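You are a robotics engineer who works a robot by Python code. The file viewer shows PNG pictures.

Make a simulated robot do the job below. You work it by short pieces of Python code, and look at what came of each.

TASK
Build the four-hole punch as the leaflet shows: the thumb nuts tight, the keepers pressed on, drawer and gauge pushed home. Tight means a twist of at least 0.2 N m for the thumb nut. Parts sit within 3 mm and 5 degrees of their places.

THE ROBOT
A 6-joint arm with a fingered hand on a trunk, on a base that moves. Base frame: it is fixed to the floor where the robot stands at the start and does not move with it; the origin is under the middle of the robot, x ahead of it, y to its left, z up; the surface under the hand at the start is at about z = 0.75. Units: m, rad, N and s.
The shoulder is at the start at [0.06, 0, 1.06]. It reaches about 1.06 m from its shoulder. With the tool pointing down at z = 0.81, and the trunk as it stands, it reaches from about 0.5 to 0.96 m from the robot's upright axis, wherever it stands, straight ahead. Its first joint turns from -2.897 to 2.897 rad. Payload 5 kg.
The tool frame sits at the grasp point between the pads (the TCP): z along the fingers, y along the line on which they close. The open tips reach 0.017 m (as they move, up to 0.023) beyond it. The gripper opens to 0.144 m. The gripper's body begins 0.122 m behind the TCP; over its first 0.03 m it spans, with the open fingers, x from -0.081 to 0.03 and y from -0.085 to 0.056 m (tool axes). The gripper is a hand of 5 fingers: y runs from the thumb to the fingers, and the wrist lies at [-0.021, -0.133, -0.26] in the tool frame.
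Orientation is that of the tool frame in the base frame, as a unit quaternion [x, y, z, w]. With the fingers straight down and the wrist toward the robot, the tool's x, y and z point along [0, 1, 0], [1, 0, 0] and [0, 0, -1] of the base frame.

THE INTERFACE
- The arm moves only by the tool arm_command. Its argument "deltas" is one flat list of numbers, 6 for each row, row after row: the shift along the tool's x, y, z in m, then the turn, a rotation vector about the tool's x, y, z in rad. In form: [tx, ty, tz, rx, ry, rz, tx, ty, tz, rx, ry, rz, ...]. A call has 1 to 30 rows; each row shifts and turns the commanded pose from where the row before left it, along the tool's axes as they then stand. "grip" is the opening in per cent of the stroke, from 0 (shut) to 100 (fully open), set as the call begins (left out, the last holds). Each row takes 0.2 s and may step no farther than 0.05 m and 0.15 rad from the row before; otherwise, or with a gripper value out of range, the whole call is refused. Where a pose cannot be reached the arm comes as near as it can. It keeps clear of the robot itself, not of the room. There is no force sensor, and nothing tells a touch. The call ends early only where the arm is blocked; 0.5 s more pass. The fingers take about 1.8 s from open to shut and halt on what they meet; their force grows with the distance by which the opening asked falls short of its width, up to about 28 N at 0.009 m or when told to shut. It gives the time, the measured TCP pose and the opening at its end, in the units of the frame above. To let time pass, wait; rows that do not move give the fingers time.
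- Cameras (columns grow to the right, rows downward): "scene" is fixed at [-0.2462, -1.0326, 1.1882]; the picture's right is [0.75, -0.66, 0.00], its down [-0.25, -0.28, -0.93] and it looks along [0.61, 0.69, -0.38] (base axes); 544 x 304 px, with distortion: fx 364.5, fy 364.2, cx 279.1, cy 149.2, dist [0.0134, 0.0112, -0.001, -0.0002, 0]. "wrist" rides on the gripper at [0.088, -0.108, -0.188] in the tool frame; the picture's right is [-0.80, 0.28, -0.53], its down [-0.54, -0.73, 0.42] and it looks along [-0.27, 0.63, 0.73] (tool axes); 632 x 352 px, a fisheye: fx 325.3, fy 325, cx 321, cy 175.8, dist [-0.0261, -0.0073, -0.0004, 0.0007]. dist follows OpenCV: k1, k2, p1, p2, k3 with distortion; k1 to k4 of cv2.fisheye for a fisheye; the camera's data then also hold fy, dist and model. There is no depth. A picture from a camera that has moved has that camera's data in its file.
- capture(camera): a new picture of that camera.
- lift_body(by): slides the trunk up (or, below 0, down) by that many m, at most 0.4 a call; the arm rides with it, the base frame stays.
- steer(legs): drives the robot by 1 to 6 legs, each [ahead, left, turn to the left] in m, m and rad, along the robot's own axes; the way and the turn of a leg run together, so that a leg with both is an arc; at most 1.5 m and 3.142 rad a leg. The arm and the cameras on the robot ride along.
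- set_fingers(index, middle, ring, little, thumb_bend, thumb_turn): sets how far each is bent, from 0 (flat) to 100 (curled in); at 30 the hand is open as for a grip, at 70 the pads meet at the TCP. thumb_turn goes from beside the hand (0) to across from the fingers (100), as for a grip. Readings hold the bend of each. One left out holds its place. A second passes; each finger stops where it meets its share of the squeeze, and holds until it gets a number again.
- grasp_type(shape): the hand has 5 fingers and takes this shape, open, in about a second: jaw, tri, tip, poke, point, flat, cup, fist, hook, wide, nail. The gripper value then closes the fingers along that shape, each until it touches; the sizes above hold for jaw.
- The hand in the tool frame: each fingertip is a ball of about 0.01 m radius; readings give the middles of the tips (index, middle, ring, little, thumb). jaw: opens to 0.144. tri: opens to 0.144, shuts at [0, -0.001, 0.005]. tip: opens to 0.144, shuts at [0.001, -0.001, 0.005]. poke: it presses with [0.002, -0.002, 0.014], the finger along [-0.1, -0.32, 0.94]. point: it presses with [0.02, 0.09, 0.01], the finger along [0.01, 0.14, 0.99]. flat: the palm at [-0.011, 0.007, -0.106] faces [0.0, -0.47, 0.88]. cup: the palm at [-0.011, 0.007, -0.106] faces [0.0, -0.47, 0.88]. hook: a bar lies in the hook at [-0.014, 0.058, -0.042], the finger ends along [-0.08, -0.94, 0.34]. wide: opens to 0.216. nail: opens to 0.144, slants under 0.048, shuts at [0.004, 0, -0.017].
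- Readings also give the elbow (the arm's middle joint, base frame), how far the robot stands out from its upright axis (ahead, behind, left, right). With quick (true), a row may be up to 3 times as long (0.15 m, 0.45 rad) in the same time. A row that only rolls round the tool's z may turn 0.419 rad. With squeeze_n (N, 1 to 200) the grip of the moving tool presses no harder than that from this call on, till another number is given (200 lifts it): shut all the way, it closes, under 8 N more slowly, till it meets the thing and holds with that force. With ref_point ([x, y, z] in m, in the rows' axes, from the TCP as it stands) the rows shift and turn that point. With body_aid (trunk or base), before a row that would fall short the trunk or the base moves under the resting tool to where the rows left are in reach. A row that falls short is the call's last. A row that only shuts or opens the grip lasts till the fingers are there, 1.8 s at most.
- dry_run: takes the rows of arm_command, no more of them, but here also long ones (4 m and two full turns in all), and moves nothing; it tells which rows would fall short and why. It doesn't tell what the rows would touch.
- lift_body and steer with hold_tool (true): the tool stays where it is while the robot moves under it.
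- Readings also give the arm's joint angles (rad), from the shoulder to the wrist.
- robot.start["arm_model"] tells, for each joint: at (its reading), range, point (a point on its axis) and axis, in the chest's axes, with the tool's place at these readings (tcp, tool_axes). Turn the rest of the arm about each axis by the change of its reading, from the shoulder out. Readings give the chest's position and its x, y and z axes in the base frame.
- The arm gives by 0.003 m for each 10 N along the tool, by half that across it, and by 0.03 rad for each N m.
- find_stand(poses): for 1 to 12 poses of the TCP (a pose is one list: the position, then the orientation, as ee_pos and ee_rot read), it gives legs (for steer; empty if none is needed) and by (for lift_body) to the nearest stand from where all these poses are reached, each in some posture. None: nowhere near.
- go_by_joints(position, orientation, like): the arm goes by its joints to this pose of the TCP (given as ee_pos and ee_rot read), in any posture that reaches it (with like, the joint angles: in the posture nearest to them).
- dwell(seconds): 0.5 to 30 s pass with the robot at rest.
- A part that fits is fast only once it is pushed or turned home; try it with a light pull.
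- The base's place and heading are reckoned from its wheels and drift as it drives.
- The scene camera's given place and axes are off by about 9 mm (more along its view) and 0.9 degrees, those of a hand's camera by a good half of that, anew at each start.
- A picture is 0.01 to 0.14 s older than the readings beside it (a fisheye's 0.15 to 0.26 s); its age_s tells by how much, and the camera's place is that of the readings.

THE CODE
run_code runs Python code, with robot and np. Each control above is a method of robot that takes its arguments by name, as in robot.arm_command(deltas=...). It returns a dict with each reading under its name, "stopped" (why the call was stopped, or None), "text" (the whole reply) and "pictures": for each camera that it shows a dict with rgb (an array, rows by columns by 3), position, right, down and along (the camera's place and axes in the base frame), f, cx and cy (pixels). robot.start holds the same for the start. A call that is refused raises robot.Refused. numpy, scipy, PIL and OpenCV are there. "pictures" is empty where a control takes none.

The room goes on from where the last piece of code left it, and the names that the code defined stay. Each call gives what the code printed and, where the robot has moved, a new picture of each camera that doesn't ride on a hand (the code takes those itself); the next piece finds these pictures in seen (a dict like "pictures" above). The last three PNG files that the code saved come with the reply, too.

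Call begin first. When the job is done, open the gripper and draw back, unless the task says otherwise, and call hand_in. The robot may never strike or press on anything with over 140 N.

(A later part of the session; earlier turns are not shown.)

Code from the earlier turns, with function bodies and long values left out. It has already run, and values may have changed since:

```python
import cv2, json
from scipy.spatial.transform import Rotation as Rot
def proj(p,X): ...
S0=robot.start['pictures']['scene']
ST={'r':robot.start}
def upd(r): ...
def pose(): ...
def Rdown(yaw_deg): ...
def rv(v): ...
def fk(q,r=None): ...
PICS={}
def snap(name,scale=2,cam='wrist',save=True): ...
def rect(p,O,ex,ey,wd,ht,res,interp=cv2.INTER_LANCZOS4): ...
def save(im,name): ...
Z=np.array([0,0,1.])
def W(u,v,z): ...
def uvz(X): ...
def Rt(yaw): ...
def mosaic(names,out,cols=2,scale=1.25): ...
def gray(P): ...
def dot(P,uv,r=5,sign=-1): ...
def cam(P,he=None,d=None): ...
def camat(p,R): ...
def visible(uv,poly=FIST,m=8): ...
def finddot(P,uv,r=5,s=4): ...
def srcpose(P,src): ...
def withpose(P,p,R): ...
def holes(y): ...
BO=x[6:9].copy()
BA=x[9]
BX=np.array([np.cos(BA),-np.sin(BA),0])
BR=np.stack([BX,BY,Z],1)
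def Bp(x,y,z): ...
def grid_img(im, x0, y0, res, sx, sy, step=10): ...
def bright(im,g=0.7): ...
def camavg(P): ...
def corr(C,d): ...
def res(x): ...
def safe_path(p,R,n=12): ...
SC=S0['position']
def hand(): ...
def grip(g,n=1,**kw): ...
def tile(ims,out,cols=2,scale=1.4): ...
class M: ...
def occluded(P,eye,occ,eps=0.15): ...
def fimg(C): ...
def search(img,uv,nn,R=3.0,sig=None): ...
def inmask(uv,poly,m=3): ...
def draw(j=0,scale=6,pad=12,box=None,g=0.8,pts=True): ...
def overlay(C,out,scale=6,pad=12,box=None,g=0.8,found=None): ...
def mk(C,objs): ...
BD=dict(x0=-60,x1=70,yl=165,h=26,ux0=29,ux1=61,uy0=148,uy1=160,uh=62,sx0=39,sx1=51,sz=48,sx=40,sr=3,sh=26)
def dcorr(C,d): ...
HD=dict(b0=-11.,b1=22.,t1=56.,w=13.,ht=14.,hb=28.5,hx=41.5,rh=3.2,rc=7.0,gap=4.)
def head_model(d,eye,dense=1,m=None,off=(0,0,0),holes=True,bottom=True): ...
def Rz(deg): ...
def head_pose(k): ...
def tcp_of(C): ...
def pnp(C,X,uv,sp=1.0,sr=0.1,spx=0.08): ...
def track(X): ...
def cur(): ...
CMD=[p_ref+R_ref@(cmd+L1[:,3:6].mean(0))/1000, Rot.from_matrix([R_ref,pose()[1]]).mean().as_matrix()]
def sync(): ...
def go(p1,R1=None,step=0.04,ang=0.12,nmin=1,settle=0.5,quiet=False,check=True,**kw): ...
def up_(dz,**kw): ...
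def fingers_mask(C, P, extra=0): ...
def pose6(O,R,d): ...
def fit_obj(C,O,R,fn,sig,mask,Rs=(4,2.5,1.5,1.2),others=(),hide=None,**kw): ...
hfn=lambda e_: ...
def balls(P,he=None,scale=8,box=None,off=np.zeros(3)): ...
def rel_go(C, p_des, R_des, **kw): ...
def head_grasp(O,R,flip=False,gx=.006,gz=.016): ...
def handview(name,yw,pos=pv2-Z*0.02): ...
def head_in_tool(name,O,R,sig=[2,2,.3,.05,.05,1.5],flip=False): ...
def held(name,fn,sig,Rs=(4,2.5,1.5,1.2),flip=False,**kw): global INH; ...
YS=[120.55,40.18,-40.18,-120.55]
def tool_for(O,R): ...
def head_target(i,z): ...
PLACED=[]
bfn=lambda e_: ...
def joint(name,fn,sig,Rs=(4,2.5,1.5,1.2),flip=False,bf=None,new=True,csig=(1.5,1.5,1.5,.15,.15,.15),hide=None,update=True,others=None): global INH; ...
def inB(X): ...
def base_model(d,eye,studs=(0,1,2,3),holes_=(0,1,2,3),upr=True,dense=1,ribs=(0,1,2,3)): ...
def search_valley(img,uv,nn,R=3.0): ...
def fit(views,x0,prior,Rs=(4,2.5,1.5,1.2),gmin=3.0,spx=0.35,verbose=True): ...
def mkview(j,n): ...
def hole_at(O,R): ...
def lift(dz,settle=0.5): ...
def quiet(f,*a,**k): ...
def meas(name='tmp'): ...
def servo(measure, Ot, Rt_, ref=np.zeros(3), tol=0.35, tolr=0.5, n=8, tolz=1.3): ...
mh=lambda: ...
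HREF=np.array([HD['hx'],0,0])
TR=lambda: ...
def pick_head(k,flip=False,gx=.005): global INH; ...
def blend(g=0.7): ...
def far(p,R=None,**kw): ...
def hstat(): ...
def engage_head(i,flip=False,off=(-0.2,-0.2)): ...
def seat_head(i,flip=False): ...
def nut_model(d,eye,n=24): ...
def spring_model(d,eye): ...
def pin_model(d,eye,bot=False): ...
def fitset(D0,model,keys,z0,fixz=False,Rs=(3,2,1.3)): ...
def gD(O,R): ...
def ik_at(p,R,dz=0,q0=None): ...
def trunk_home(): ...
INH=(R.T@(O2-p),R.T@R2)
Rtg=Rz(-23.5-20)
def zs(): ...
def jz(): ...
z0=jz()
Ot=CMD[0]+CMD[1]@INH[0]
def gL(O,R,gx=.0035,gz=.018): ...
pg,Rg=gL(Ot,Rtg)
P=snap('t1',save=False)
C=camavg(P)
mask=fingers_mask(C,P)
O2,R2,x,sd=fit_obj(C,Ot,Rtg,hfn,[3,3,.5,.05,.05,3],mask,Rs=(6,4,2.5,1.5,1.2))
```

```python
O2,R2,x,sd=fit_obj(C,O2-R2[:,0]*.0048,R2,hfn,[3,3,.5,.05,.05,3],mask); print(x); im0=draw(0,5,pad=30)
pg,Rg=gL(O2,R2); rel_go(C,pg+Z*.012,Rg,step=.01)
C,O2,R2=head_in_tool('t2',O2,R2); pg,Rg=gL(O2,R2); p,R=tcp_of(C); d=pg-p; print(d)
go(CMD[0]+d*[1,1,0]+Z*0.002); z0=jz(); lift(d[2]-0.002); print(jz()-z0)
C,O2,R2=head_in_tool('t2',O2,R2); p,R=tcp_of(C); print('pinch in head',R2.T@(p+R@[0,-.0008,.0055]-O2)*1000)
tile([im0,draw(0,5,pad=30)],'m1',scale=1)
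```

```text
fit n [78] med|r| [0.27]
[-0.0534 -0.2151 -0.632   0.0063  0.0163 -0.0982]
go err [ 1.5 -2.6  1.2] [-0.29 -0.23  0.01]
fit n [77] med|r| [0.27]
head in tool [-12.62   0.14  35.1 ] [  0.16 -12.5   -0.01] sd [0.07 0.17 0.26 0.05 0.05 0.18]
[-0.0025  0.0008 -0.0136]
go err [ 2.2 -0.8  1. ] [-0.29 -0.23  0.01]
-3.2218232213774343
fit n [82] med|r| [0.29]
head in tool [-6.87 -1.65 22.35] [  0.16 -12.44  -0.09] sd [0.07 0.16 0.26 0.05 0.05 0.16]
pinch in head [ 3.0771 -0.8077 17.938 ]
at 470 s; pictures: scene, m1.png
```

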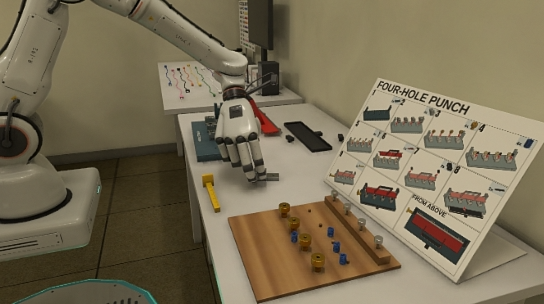

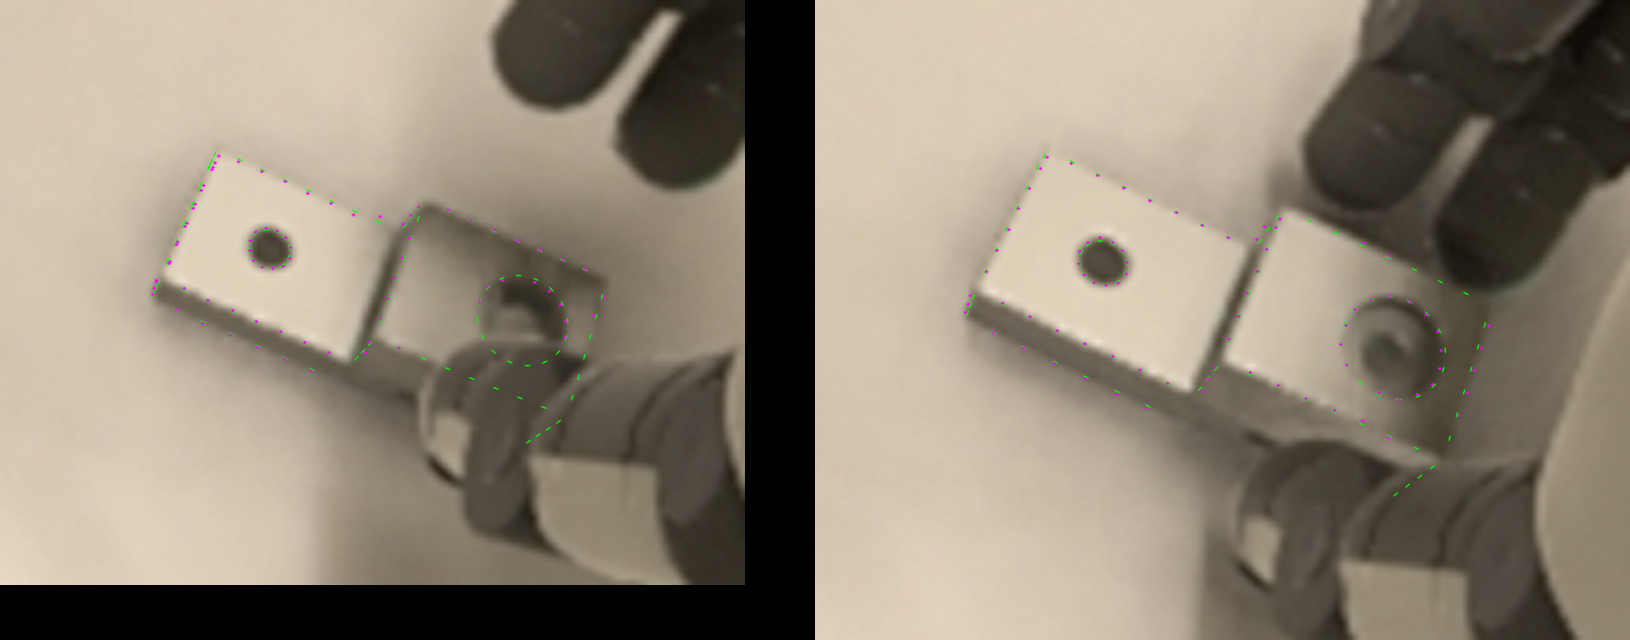

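```python
go(CMD[0]+R2[:,0]*0.0012+Z*0.002,quiet=True); lift(-0.002)
grip(0,squeeze_n=20); upd(robot.dwell(seconds=.5)); hand()
C,O2,R2=head_in_tool('t3',O2,R2); p,R=tcp_of(C); INH=(R.T@(O2-p),R.T@R2); print('pinch in head',R2.T@(p+R@[0,-.0008,.0055]-O2)*1000)
lift(0.02); trunk_home(); held('t4',hfn,[.5,.5,.5,1.5,1.5,1.5]); hand(); im0=draw(0,5,pad=30)
up_(0.13)
O,R=head_target(3,75); far(*tool_for(O+Z*.04,R)); far(*tool_for(O,R))
C,O2,R2=joint('t5',hfn,[.5,.5,.5,1,1,1]); save(draw(0,5,g=.7),'m1'); save(im0,'m0')
p,R=tcp_of(C); print([inB(p+R@np.array(a)).round(1) for a in ST['r']['fingertips']])
```

```text
tri 0.02 [65.0, 65.0, 99.0, 100.0, 64.0, 100.0] [[11.2, 19.1, 5.0], [-11.9, 19.5, 5.0], [-34.8, -9.4, -86.6], [-51.5, -9.6, -96.6], [1.3, -23.1, 4.0]]
fit n [63] med|r| [0.34]
head in tool [-7.58 -0.73 22.75] [  0.19 -12.44  -0.11] sd [0.07 0.19 0.27 0.05 0.05 0.22]
pinch in head [ 3.6833  0.1166 18.4761]
fit n [64] med|r| [0.22]
in tool [-8.09 -1.59 22.88] rot [  1.88 -13.07   0.82] sd [0.15 0.27 0.42 0.44 0.41 0.29]
tri 0.0202 [65.0, 66.0, 100.0, 100.0, 64.0, 100.0] [[11.2, 19.1, 5.0], [-12.3, 18.1, 4.4], [-36.0, -5.9, -93.2], [-52.7, -7.0, -99.8], [0.0, -23.0, 3.9]]
go err [-1.2 -2.6  4.8] [-0.29 -0.23  0.01]
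go err [ 0.4 -2.4  1.6] [-0.14  0.12 -0.21]
go err [-0.3  1.1  1.4] [ 0.2  -0.17  0.43]
fit n [194] med|r| [0.11]
cam corr [ 0.42 -1.62 -0.72  0.09  0.08  0.04] sd [0.13 0.17 0.24]
in tool [-7.67 -1.54 22.38] [  0.41 -13.05  -0.69] | on base [   0.13 -120.13   76.02] [-1.38  0.07  1.81] sd [0.12 0.28 0.41 0.41 0.39 0.28]
[array([  15.2, -138.7,   97.9]), array([  -7.8, -139.4,   91.7]), array([ -53.6, -113.6,  182.1]), array([ -71.3, -112.8,  184.7]), array([  3. , -98. ,  95.1])]
at 483 s; pictures: scene, m1.png, m0.png
```

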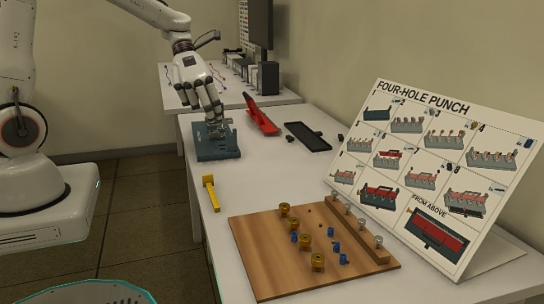

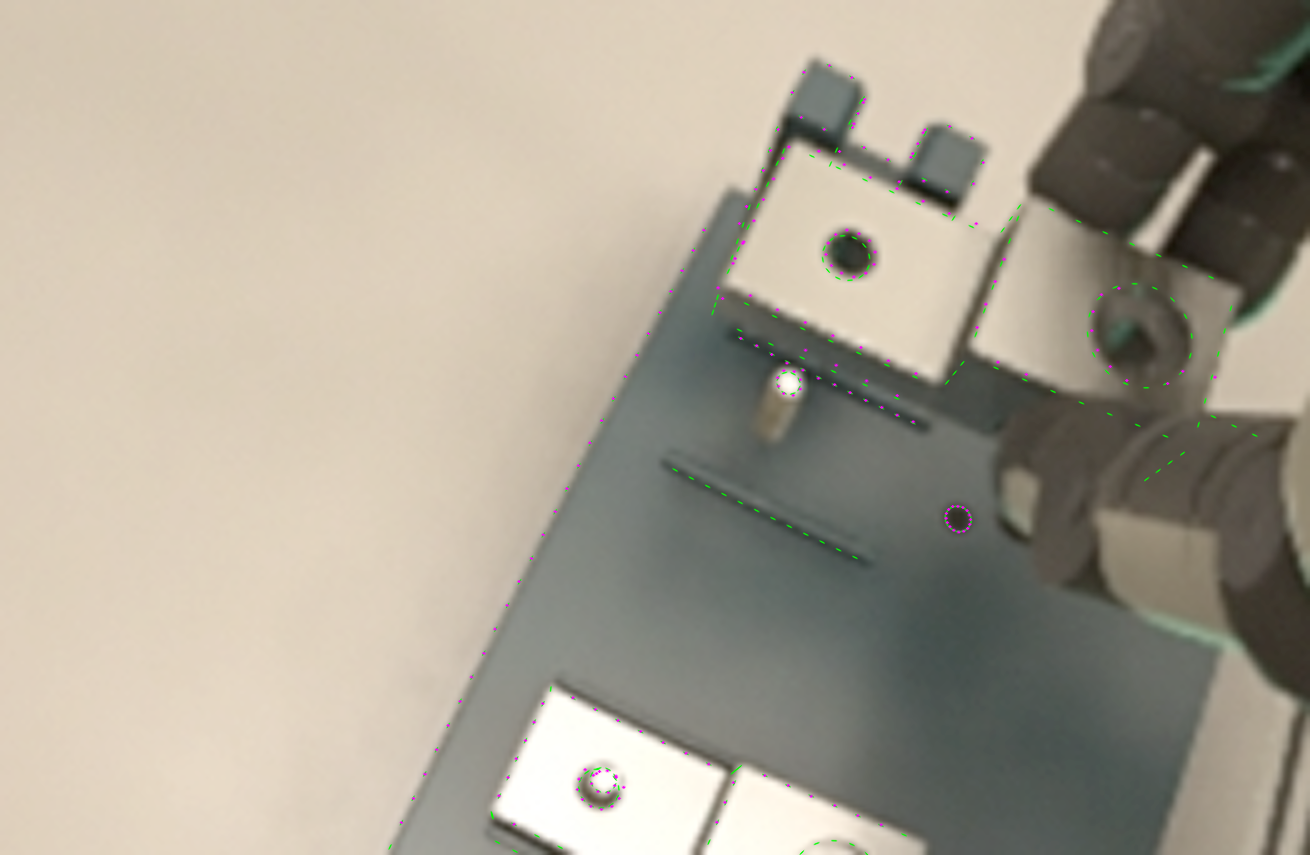

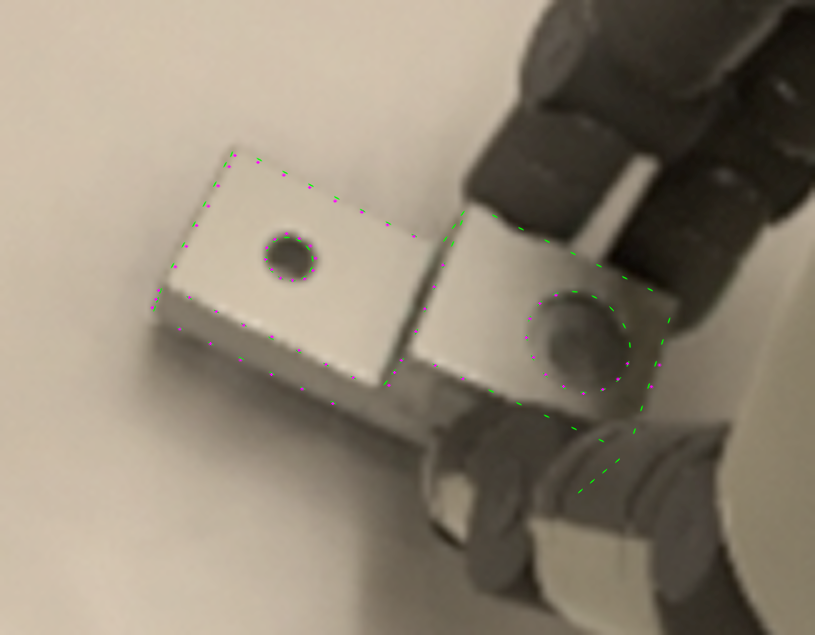

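```python
joint('t5',hfn,[.5,.5,.5,1,1,1])
O,R=head_target(3,68); servo(mh,O-BX*.001,R,HREF,tol=.9,n=3,tolz=3)
lift(-0.015); C,O2,R2=hstat(); lift(-0.015); C,O2,R2=joint('t5',hfn,[.5,.5,.5,1,1,1]); hand()
O,R=head_target(3,29); O=O+BR@np.r_[-.2,-.4,0]/1000
C,O2,R2=servo(mh,O,R,HREF,tol=.45,n=6); z0=hole_at(O2,R2)[2]
lift((24.5-z0)/1000); hstat(); lift(-0.0035); C,O2,R2=hstat(); c0=CMD[0].copy()
for dx,dy in ((-1,0),(0,-1),(1,0),(0,1),(-1.3,1),(-1.3,-1.3),(1.3,-1.3),(1.3,1.3)):
    if hole_at(O2,R2)[2]<22.3: break
    go(c0+BR@np.array([dx,dy,0])*0.001,quiet=True); print(dx,dy,end=' '); C,O2,R2=hstat()
save(draw(0,6,g=.7,box=(170,140,420,330)),'m0')
if hole_at(O2,R2)[2]<22.3: print(seat_head(3))
```

```text
fit n [196] med|r| [0.11]
cam corr [ 0.41 -1.63 -0.73  0.09  0.08  0.05] sd [0.13 0.17 0.24]
in tool [-7.59 -1.46 21.97] [  0.05 -13.2   -0.96] | on base [   0.11 -120.2    76.42] [-1.77  0.21  2.03] sd [0.12 0.27 0.41 0.41 0.39 0.27]
 servo err [-1.4  -1.81 -8.25] [ 1.78 -0.22 -2.03]
 servo err [0.12 0.56 0.88] [0.42 0.12 0.19]
hole [  40.2  -122.08   52.56] org [  -1.27 -121.03   52.42] rot [-1.19 -0.18 -1.45] true-cmd [ 0.95 -0.65 -1.16]
fit n [173] med|r| [0.14]
cam corr [ 1.43 -2.92 -1.34  0.01  0.12  0.06] sd [0.07 0.1  0.21]
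in tool [-7.89 -1.58 21.85] [ -0.84 -13.26   0.27] | on base [  -1.76 -120.91   37.29] [-1.2  -0.03 -1.5 ] sd [0.11 0.28 0.41 0.43 0.37 0.25]
tri 0.0205 [66.0, 66.0, 100.0, 100.0, 64.0, 100.0] [[11.5, 18.0, 4.9], [-12.9, 18.4, 5.2], [-36.0, -5.9, -93.2], [-52.7, -7.0, -99.8], [-0.2, -24.2, 3.9]]
 servo err [ 1.26  1.05 -8.33] [1.2  0.03 1.51]
 servo err [-0.41 -0.22 -0.24] [-0.22  0.15 -0.12]
 servo err [-0.24  0.61  0.36] [-0.24  0.16 -0.15]
 servo err [ 0.73 -0.31 -0.35] [-0.19  0.14  0.37]
 servo err [-0.81  0.16  0.24] [ 0.37 -0.1  -0.13]
 servo err [ 0.04 -0.81 -0.02] [-0.08 -0.09 -0.11]
 servo: not within tolerance
hole [  40.35 -120.39   24.48] org [  -1.14 -120.17   24.92] rot [ 0.23  0.61 -0.3 ] true-cmd [ 0.7   0.01 -1.04]
hole [  40.64 -120.51   21.33] org [  -0.84 -120.24   21.82] rot [ 0.23  0.68 -0.38] true-cmd [ 1.02 -0.11 -0.65]
hole [  40.64 -120.49   21.37] org [  -0.85 -120.22   21.86] rot [ 0.22  0.67 -0.38] true-cmd [ 1.01 -0.09 -0.61]
hole [  40.45 -120.4    14.5 ] org [  -1.04 -120.19   14.72] rot [ 0.29  0.31 -0.3 ] true-cmd [ 0.77 -0.08 -1.43]
hole [  40.54 -120.33    7.79] org [  -0.95 -120.29    8.2 ] rot [ 0.54  0.58 -0.06] true-cmd [ 1.01 -0.27 -1.4 ]
hole [  40.53 -120.47    2.88] org [  -0.96 -120.55    3.34] rot [0.22 0.63 0.11] true-cmd [ 1.06 -0.37 -1.47]
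hole [  40.53 -121.13    0.87] org [  -0.96 -120.88    1.03] rot [ 0.17  0.22 -0.35] true-cmd [ 0.91 -0.63 -0.47]
hole [  40.81 -121.32   -1.11] org [  -0.68 -120.92   -1.27] rot [ 0.03 -0.21 -0.55] true-cmd [ 1.   -0.53  0.32]
go err [-0.5  1.5  0.6] [-0.23 -0.16  0.06]
fit n [201] med|r| [0.19]
cam corr [ 0.66 -2.67 -1.47 -0.01  0.05  0.1 ] sd [0.15 0.18 0.26]
fit n [170] med|r| [0.14]
[  -0.5914 -120.3223   -0.3708] [-0.2847  0.2277  0.6292  0.0184 -0.6623 -0.4054] [0.151  0.3612 0.7788 0.5324 0.4782 0.3066]
True
at 509 s; pictures: scene, m0.png, m1.png
```

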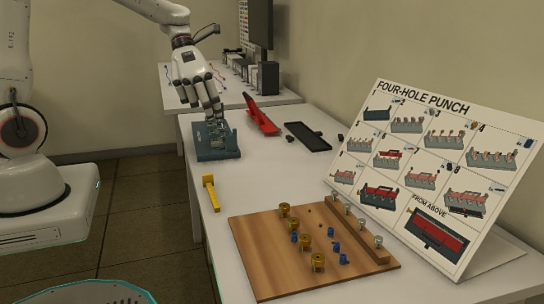

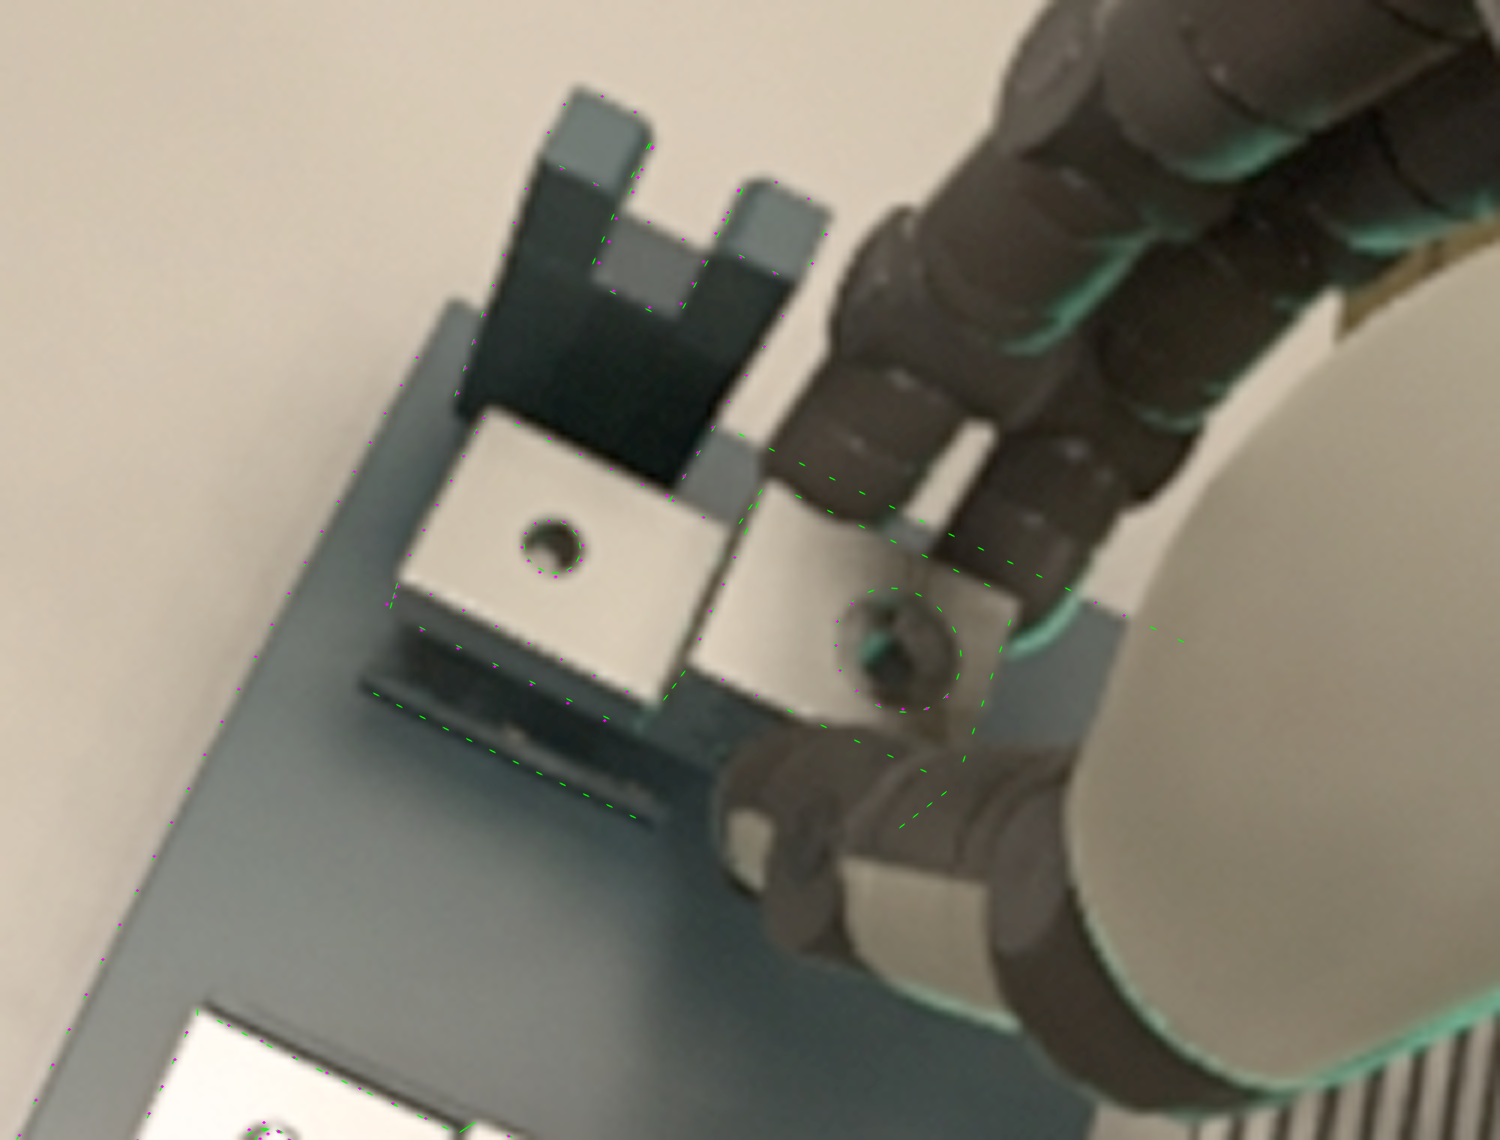

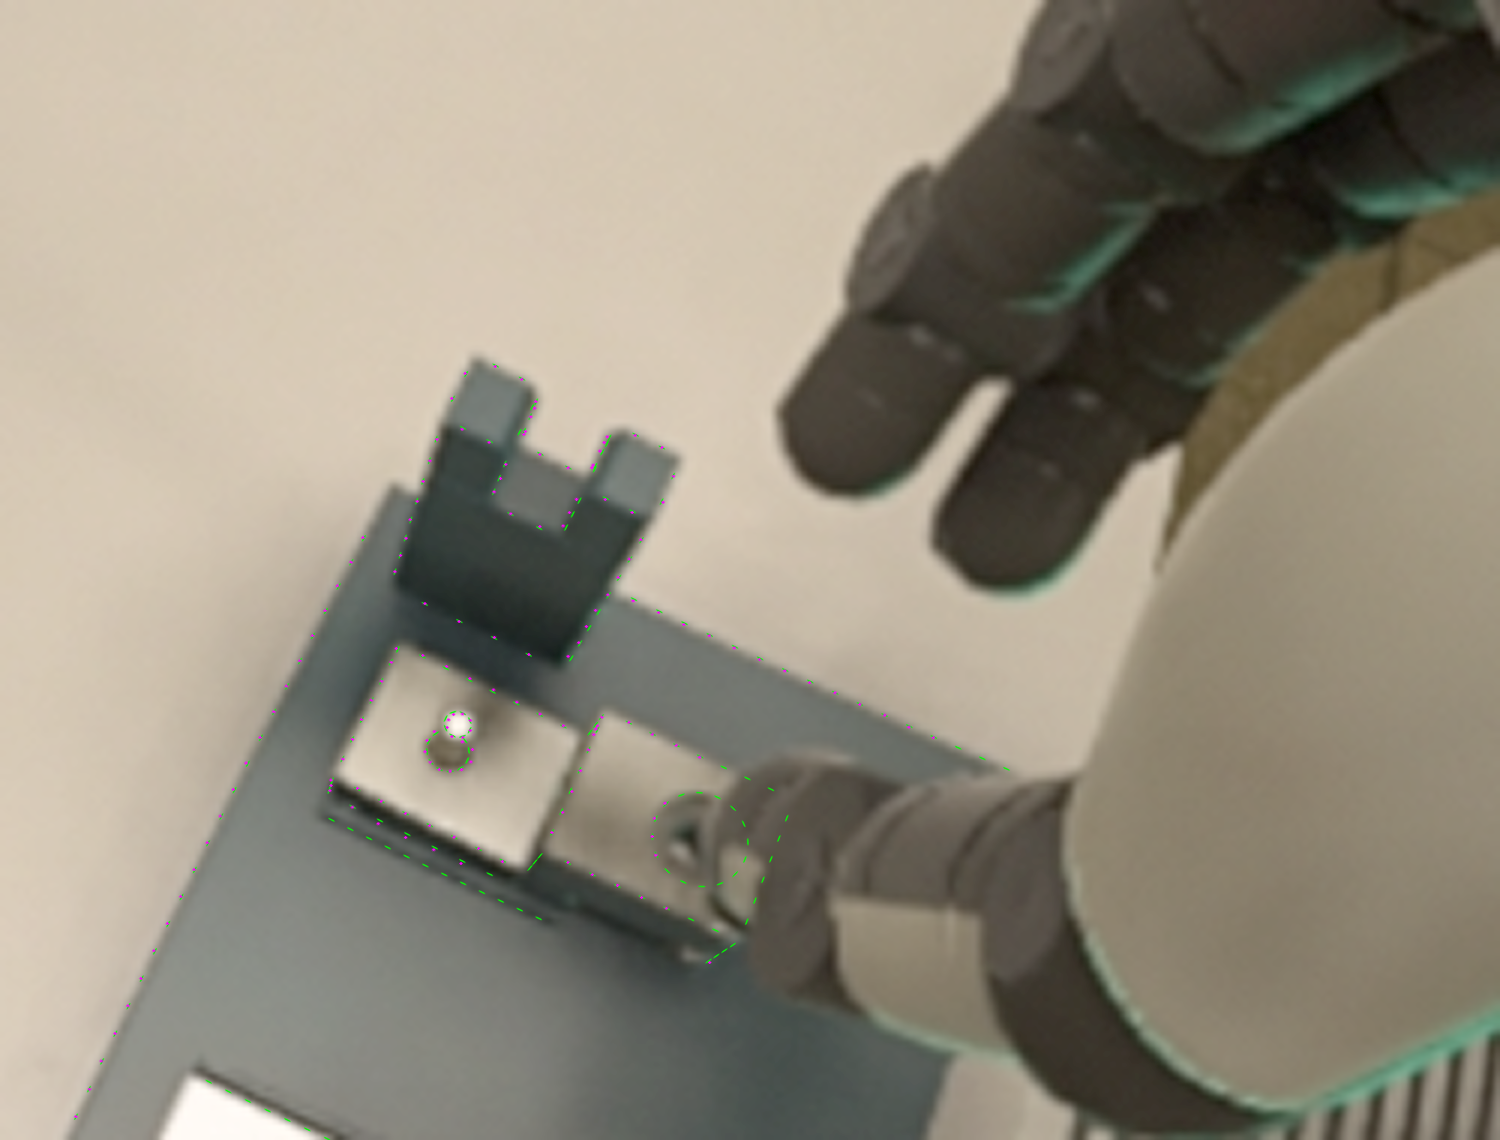

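```python
up_(0.06); upd(robot.grasp_type(shape='tip')); grip(22); hand()
BYAW=-np.degrees(BA)
def Rb(yaw): return Rdown(BYAW+yaw)
c0=Bp(41,-40,100); far(c0,Rb(-90)); SV=[]
for yw in (-90,-60,-30,0,30,60):
    go(c0,Rb(yw),quiet=True); BD['front']=1 if yw>-45 else 0
    C=quiet(joint,'y%d'%yw,None,None,Rs=(5,4,2.5,1.5,1.2)); p,R=tcp_of(C); SV.append(('y%d'%yw,C))
    print(yw,'true',inB(p).round(2),'read',inB(srcpose(PICS['y%d'%yw],'avg')[0]).round(2),np.degrees(Rot.from_matrix(R@CMD[1].T).as_rotvec()).round(2),len(fit.last[4][0]),np.median(np.abs(fit.last[4][0])).round(2))
mosaic([n for n,C in SV],'m1')
```

```text
go err [ 1.6  2.4 -0.3] [-0.23 -0.16  0.06]
tip 0.0312 [61.0, 93.0, 95.0, 96.0, 61.0, 100.0] [[1.0, 25.0, 6.0], [-12.3, -5.6, -66.0], [-35.0, -10.1, -78.0], [-50.9, -12.1, -87.9], [0.6, -27.9, 4.0]]
go err [-0.  -1.1  3.1] [-0.41 -0.25 -0.02]
-90 true [ 41.44 -39.29  99.15] read [ 40.87 -39.07 100.22] [ 0.04  0.17 -0.08] 220 0.17
go err [-0.   2.  -3.1] [0.11 0.35 0.04]
-60 true [ 40.05 -38.69  96.8 ] read [ 39.31 -38.53  97.61] [0.01 0.26 0.03] 250 0.19
go err [ 0.1  2.7 -3.4] [ 0.19  0.18 -0.06]
-30 true [ 39.51 -38.19  96.48] read [ 38.74 -37.78  97.18] [ 0.07 -0.13  0.01] 400 0.29
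0 true [ 39.32 -38.61  96.82] read [ 39.59 -38.96  98.12] [-0.29 -0.69  0.03] 415 0.28
30 true [ 39.38 -38.17  96.72] read [ 40.16 -38.53  98.41] [ 0.04 -0.99 -0.23] 454 0.3
60 true [ 38.47 -39.76  96.37] read [ 39.99 -39.02  97.56] [ 0.19 -0.69 -0.15] 431 0.33
at 526 s; pictures: scene, m1.png
```

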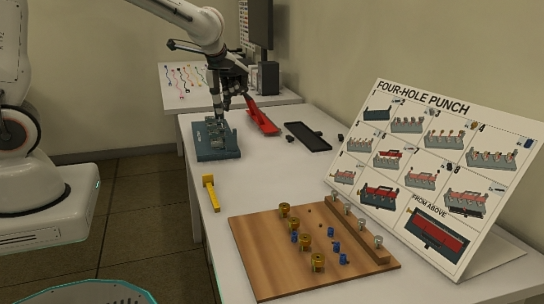

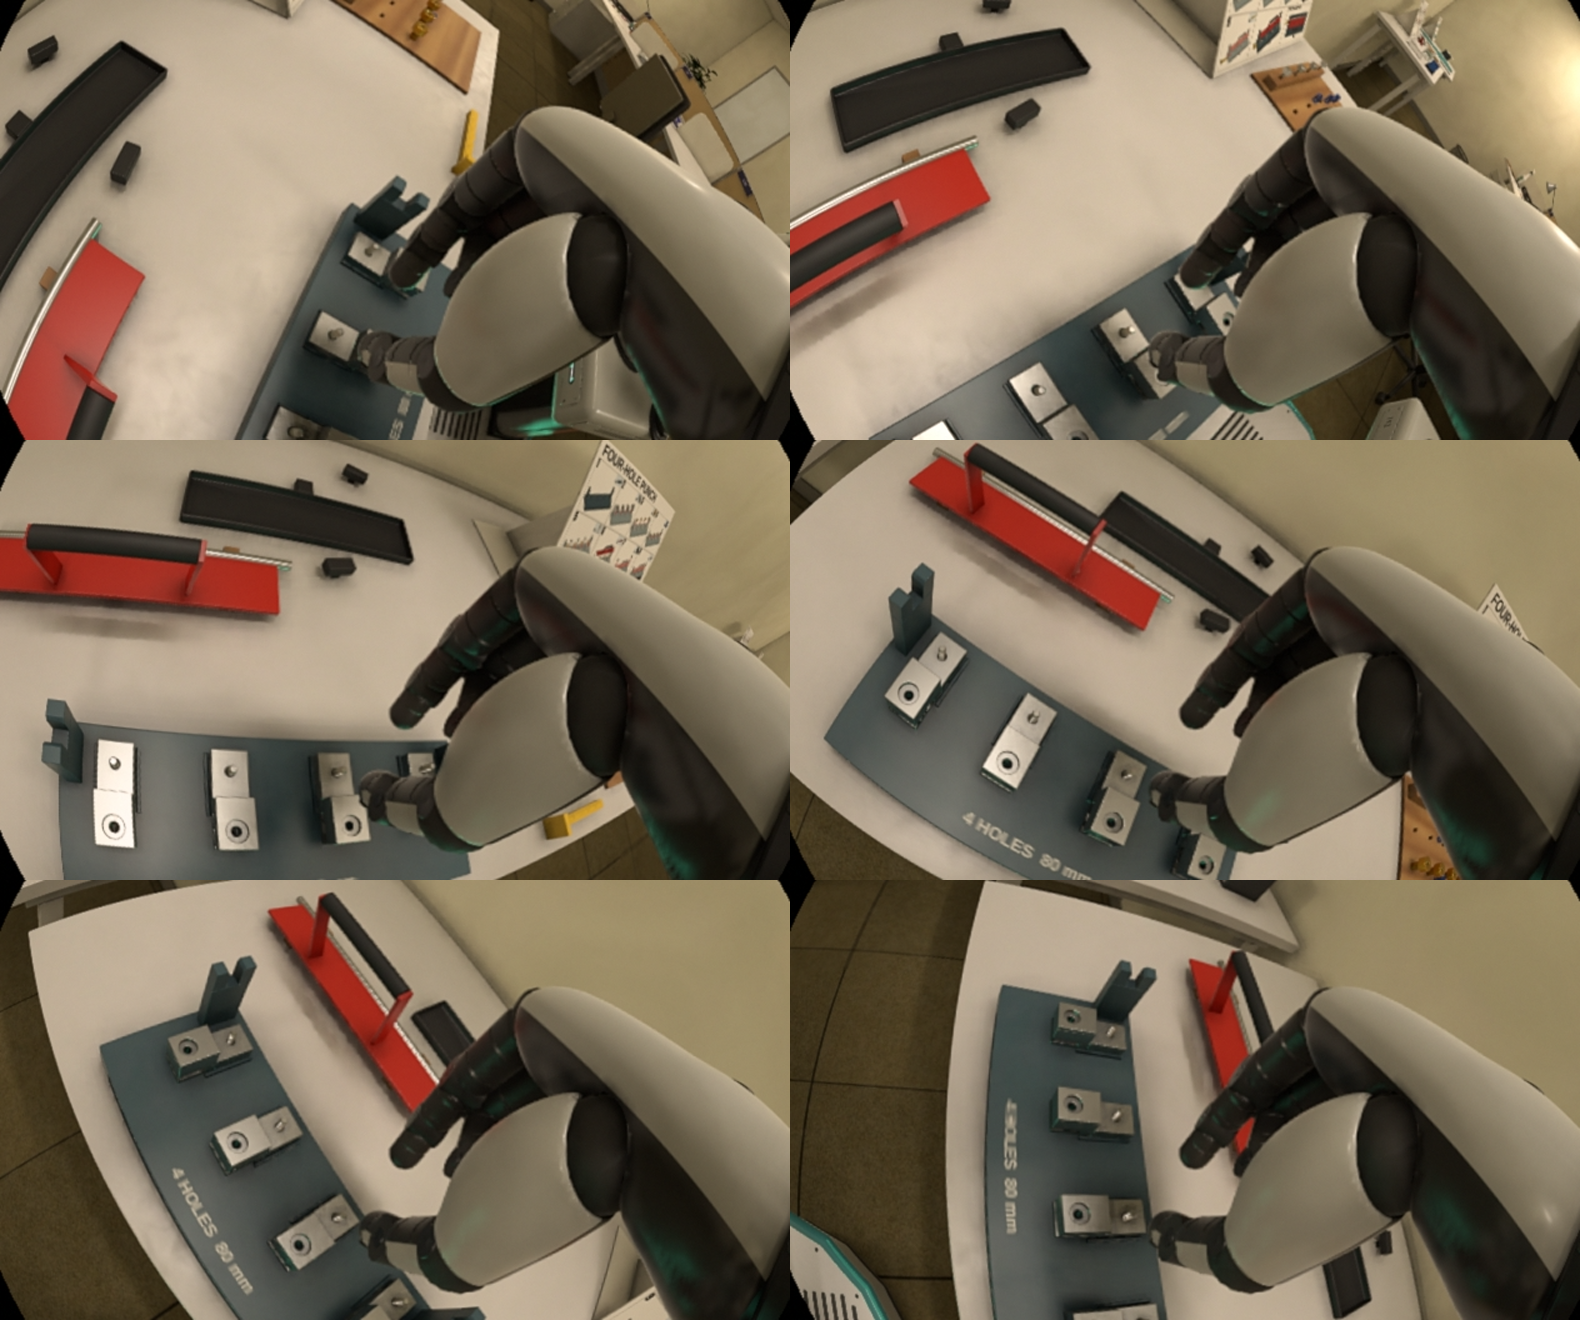

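```python
HD.update(ht=10.5,hb=25.3,cd=4.,rg=3.3); hk=[k for k in HD if k!='gap']; nh=len(hk)
def head_model2(d,eye,stud=True):
    m=M(); head_model(d,eye,m=m,bottom=False,holes=False); 
    m.circ((0,0,d['hb']),d['rc'],16,'hc'); m.circ((d['hx'],0,d['ht']),d['rh'],12,'hh')
    # guide hole at the counterbore's floor, drawn at the top plane along the line of sight
    sh=(eye[:2])/(eye[2]-d['hb']+d['cd'])*d['cd']; sc=(eye[2]-d['hb'])/(eye[2]-d['hb']+d['cd'])
    m.circ((sh[0],sh[1],d['hb']),d['rg']*sc,12,'hg' if np.hypot(*sh)+d['rg']<d['rc']-1 else 'off')
    return m.done()
SV=[(n,C) for n,C in SV]; masks={n:fingers_mask(C,PICS[n]) for n,C in SV}
def mkv(j,n,C):
    def v(x):
        d=dict(zip(hk,x)); d['gap']=4; hp=x[nh:nh+12].reshape(4,3)
        return dcorr(C,x[nh+12+6*j:]),[(BO,BR,bfn)]+[(Bp(a[0],YS[i]+a[1],0),BR@Rz(a[2]),lambda e_:head_model2(d,e_)) for i,a in enumerate(hp)],masks[n]
    v.dep=set(range(nh+12))|set(range(nh+12+6*j,nh+18+6*j)); return v
BD['front']=0
x0=np.r_[[HD[k] for k in hk],np.zeros(12+6*len(SV))]; sg=np.r_[[2]*nh,[1]*12,np.tile([1,1,1,.15,.15,.15],len(SV))]
x,sd=fit([mkv(j,n,C) for j,(n,C) in enumerate(SV)],x0,lambda x:(x-x0)/sg,Rs=(2.5,1.8,1.2))
print({k:(round(float(a),2),round(float(b),2)) for k,a,b in zip(hk,x,sd)}); print(x[nh:nh+12].reshape(4,3).round(2)); print(x[nh+12:].reshape(-1,6).round(2))
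save(draw(3,5,g=.7),'m1')
```

```text
fit n [226, 253, 440, 452, 463, 436] med|r| [0.12, 0.15, 0.17, 0.13, 0.16, 0.21]
{'b0': (-11.78, 0.04), 'b1': (21.63, 0.06), 't1': (56.12, 0.06), 'w': (12.9, 0.02), 'ht': (12.14, 0.1), 'hb': (26.7, 0.12), 'hx': (41.09, 0.06), 'rh': (3.9, 0.03), 'rc': (7.93, 0.03), 'cd': (3.68, 0.11), 'rg': (3.33, 0.03)}
[[ 0.54  0.13 -0.04]
 [ 0.49  0.41 -0.81]
 [ 0.1   0.46  0.1 ]
 [-0.66  0.85 -0.78]]
[[-0.09 -0.16 -0.2  -0.02  0.06 -0.05]
 [ 0.07 -0.27 -0.08 -0.01  0.12 -0.06]
 [ 0.48  0.02  0.46 -0.01  0.24 -0.05]
 [ 1.05 -0.21  0.62  0.26  0.55 -0.01]
 [ 1.16  0.1   0.45  0.06  0.47 -0.06]
 [ 1.16  0.42  0.21 -0.01  0.27  0.02]]
at 526 s; pictures: m1.png
```

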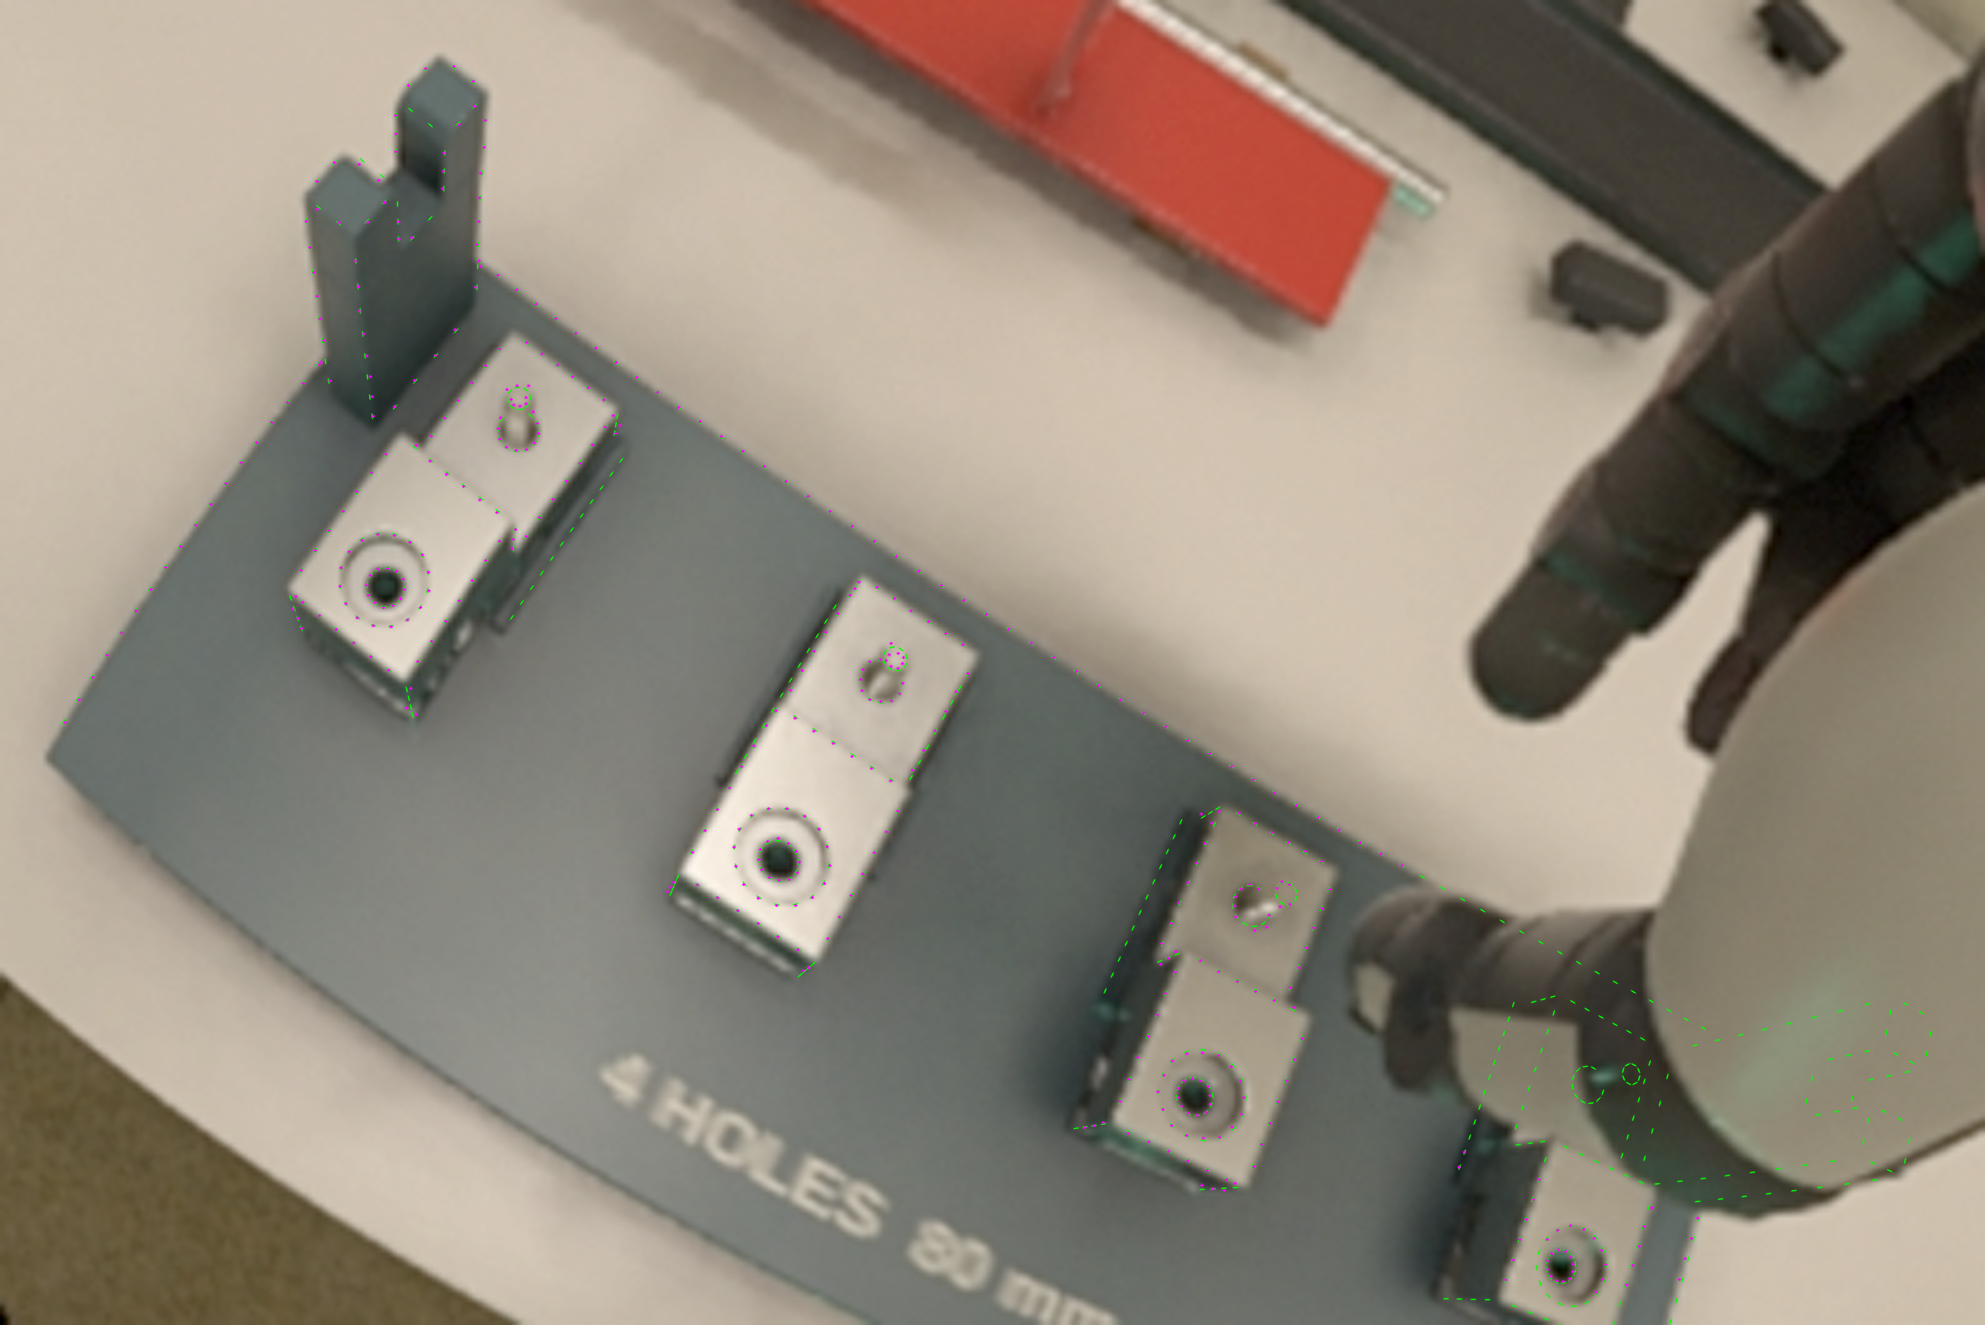

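```python
HD.update(dict(zip(hk,x))); HPB=x[nh:nh+12].reshape(4,3).copy()
hfn2=lambda e_:head_model2(HD,e_)
PLACED[:]=[(Bp(a[0],YS[i]+a[1],0),BR@Rz(a[2]),hfn2) for i,a in enumerate(HPB)]
far(W(0.40,-0.05,0.98),Rt(0)); far(W(0.36,-0.4,1.03),Rt(-18))
pv3=SC+0.25*S0['along']+0.02*S0['down']; print(uvz(pv3),safe_path(pv3,Rt(-18)))
far(pv3,Rt(-18)); ims=[]
def sideview():
    upd(robot.dwell(seconds=.5)); hand(); P=snap('tmp',cam='scene',save=False); p,R=pose(); off=np.array([0,-.007,.009])
    im=grid_img(bright(rect(P,p+R@(np.array([0,-.075,-.07])+off),R[:,1],R[:,2],0.15,0.1,0.0002),.6),-75,-70,.2,1,1)
    for t in np.array(ST['r']['fingertips'])[[0,4]]*1000: cv2.circle(im,(int((t[1]+75)/.2),int((t[2]+70)/.2)),50,(0,255,0),1)
    return im
grip(14); ims.append(sideview())
upd(robot.grasp_type(shape='nail'))
for g in (30,20,14): grip(g); ims.append(sideview())
tile(ims,'m1',scale=1)
```

```text
go err [-0.3  1.8 -0.6] [ 0.03  0.16 -0.01]
go err [-0.5 -1.2 -5.2] [ 0.1   0.05 -0.19]
[ 0.255  -0.8318  1.0758] (np.float64(0.0312), np.float64(1.01), np.float64(0.37), array([ 1.2139,  0.9468,  0.    ,  0.2051, -0.062 ,  1.7873, -1.3606]))
Traceback (most recent call last):
  File "code69", line 7, in <module>
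    far(pv3,Rt(-18)); ims=[]
    ~~~^^^^^^^^^^^^^
  File "code51", line 4, in far
    def far(p,R=None,**kw): r=go(p,R,**kw); blend(); return r
                              ~~^^^^^^^^^^
  File "code34", line 10, in go
    if e_>0.001 or q5<0.3: raise RuntimeError('path bad %s %s %s %s'%(e_,q5,j,q))
                           ^^^^^^^^^^^^^^^^^^^^^^^^^^^^^^^^^^^^^^^^^^^^^^^^^^^^^^
RuntimeError: path bad 0.0312 1.02 0.5 [ 1.2139  0.9468  0.      0.2051 -0.062   1.7874 -1.3606]
at 532 s; pictures: scene
```

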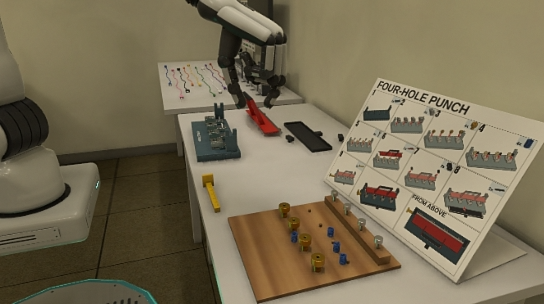

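```python
pv3=SC+0.30*S0['along']+0.05*S0['down']-0.06*S0['right']; print(uvz(pv3),safe_path(pv3,Rt(-18)),proj(S0,pv3))
d=pv3-SC; yw=np.degrees(np.arctan2(d[1],d[0]))-90; print(yw+23.5)
far(pv3,Rdown(yw)); ims=[]
def sideview(off=np.array([0,-.007,.009])):
    upd(robot.dwell(seconds=.5)); hand(); P=snap('tmp',cam='scene',save=False); p,R=pose()
    im=grid_img(bright(rect(P,p+R@(np.array([0,-.075,-.07])+off),R[:,1],R[:,2],0.15,0.1,0.0002),.6),-75,-70,.2,1,1)
    for t in np.array(ST['r']['fingertips'])[[0,4]]*1000: cv2.circle(im,(int((t[1]+75)/.2),int((t[2]+70)/.2)),50,(0,255,0),1)
    return im
grip(14); ims.append(sideview())
upd(robot.grasp_type(shape='nail'))
for g in (30,20,14): grip(g); ims.append(sideview())
tile(ims,'m1',scale=1)
```

```text
[ 0.2087 -0.7799  1.0293] (np.float64(0.0), np.float64(0.99), np.float64(0.17), array([ 1.2505,  0.6351,  0.    ,  0.8175,  0.068 ,  1.5575, -1.4364])) [[206.1326 209.9177]]
-4.89854190663155
go err [-0.6  1.4  0.9] [ 0.12 -0.2  -0.17]
tip 0.0205 [63.0, 93.0, 95.0, 96.0, 64.0, 100.0] [[1.7, 20.1, 6.3], [-11.9, -4.6, -67.3], [-35.0, -10.1, -78.0], [-52.2, -12.0, -87.8], [-0.2, -22.5, 3.2]]
nail 0.0417 [68.0, 93.0, 95.0, 96.0, 48.0, 100.0] [[2.0, 32.2, -15.6], [-11.8, -4.4, -67.4], [-35.4, -10.2, -79.4], [-52.2, -12.0, -87.8], [2.6, -33.0, -18.0]]
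nail 0.0283 [71.0, 93.0, 95.0, 96.0, 48.0, 100.0] [[3.0, 24.2, -15.7], [-11.2, -4.7, -66.9], [-35.4, -10.2, -79.4], [-51.7, -11.5, -87.8], [2.8, -26.7, -17.1]]
nail 0.0197 [72.0, 93.0, 95.0, 96.0, 50.0, 100.0] [[4.1, 20.3, -16.2], [-11.2, -4.7, -66.9], [-35.4, -10.2, -79.4], [-51.7, -11.5, -87.8], [2.9, -21.1, -16.7]]
at 545 s; pictures: scene, m1.png
```

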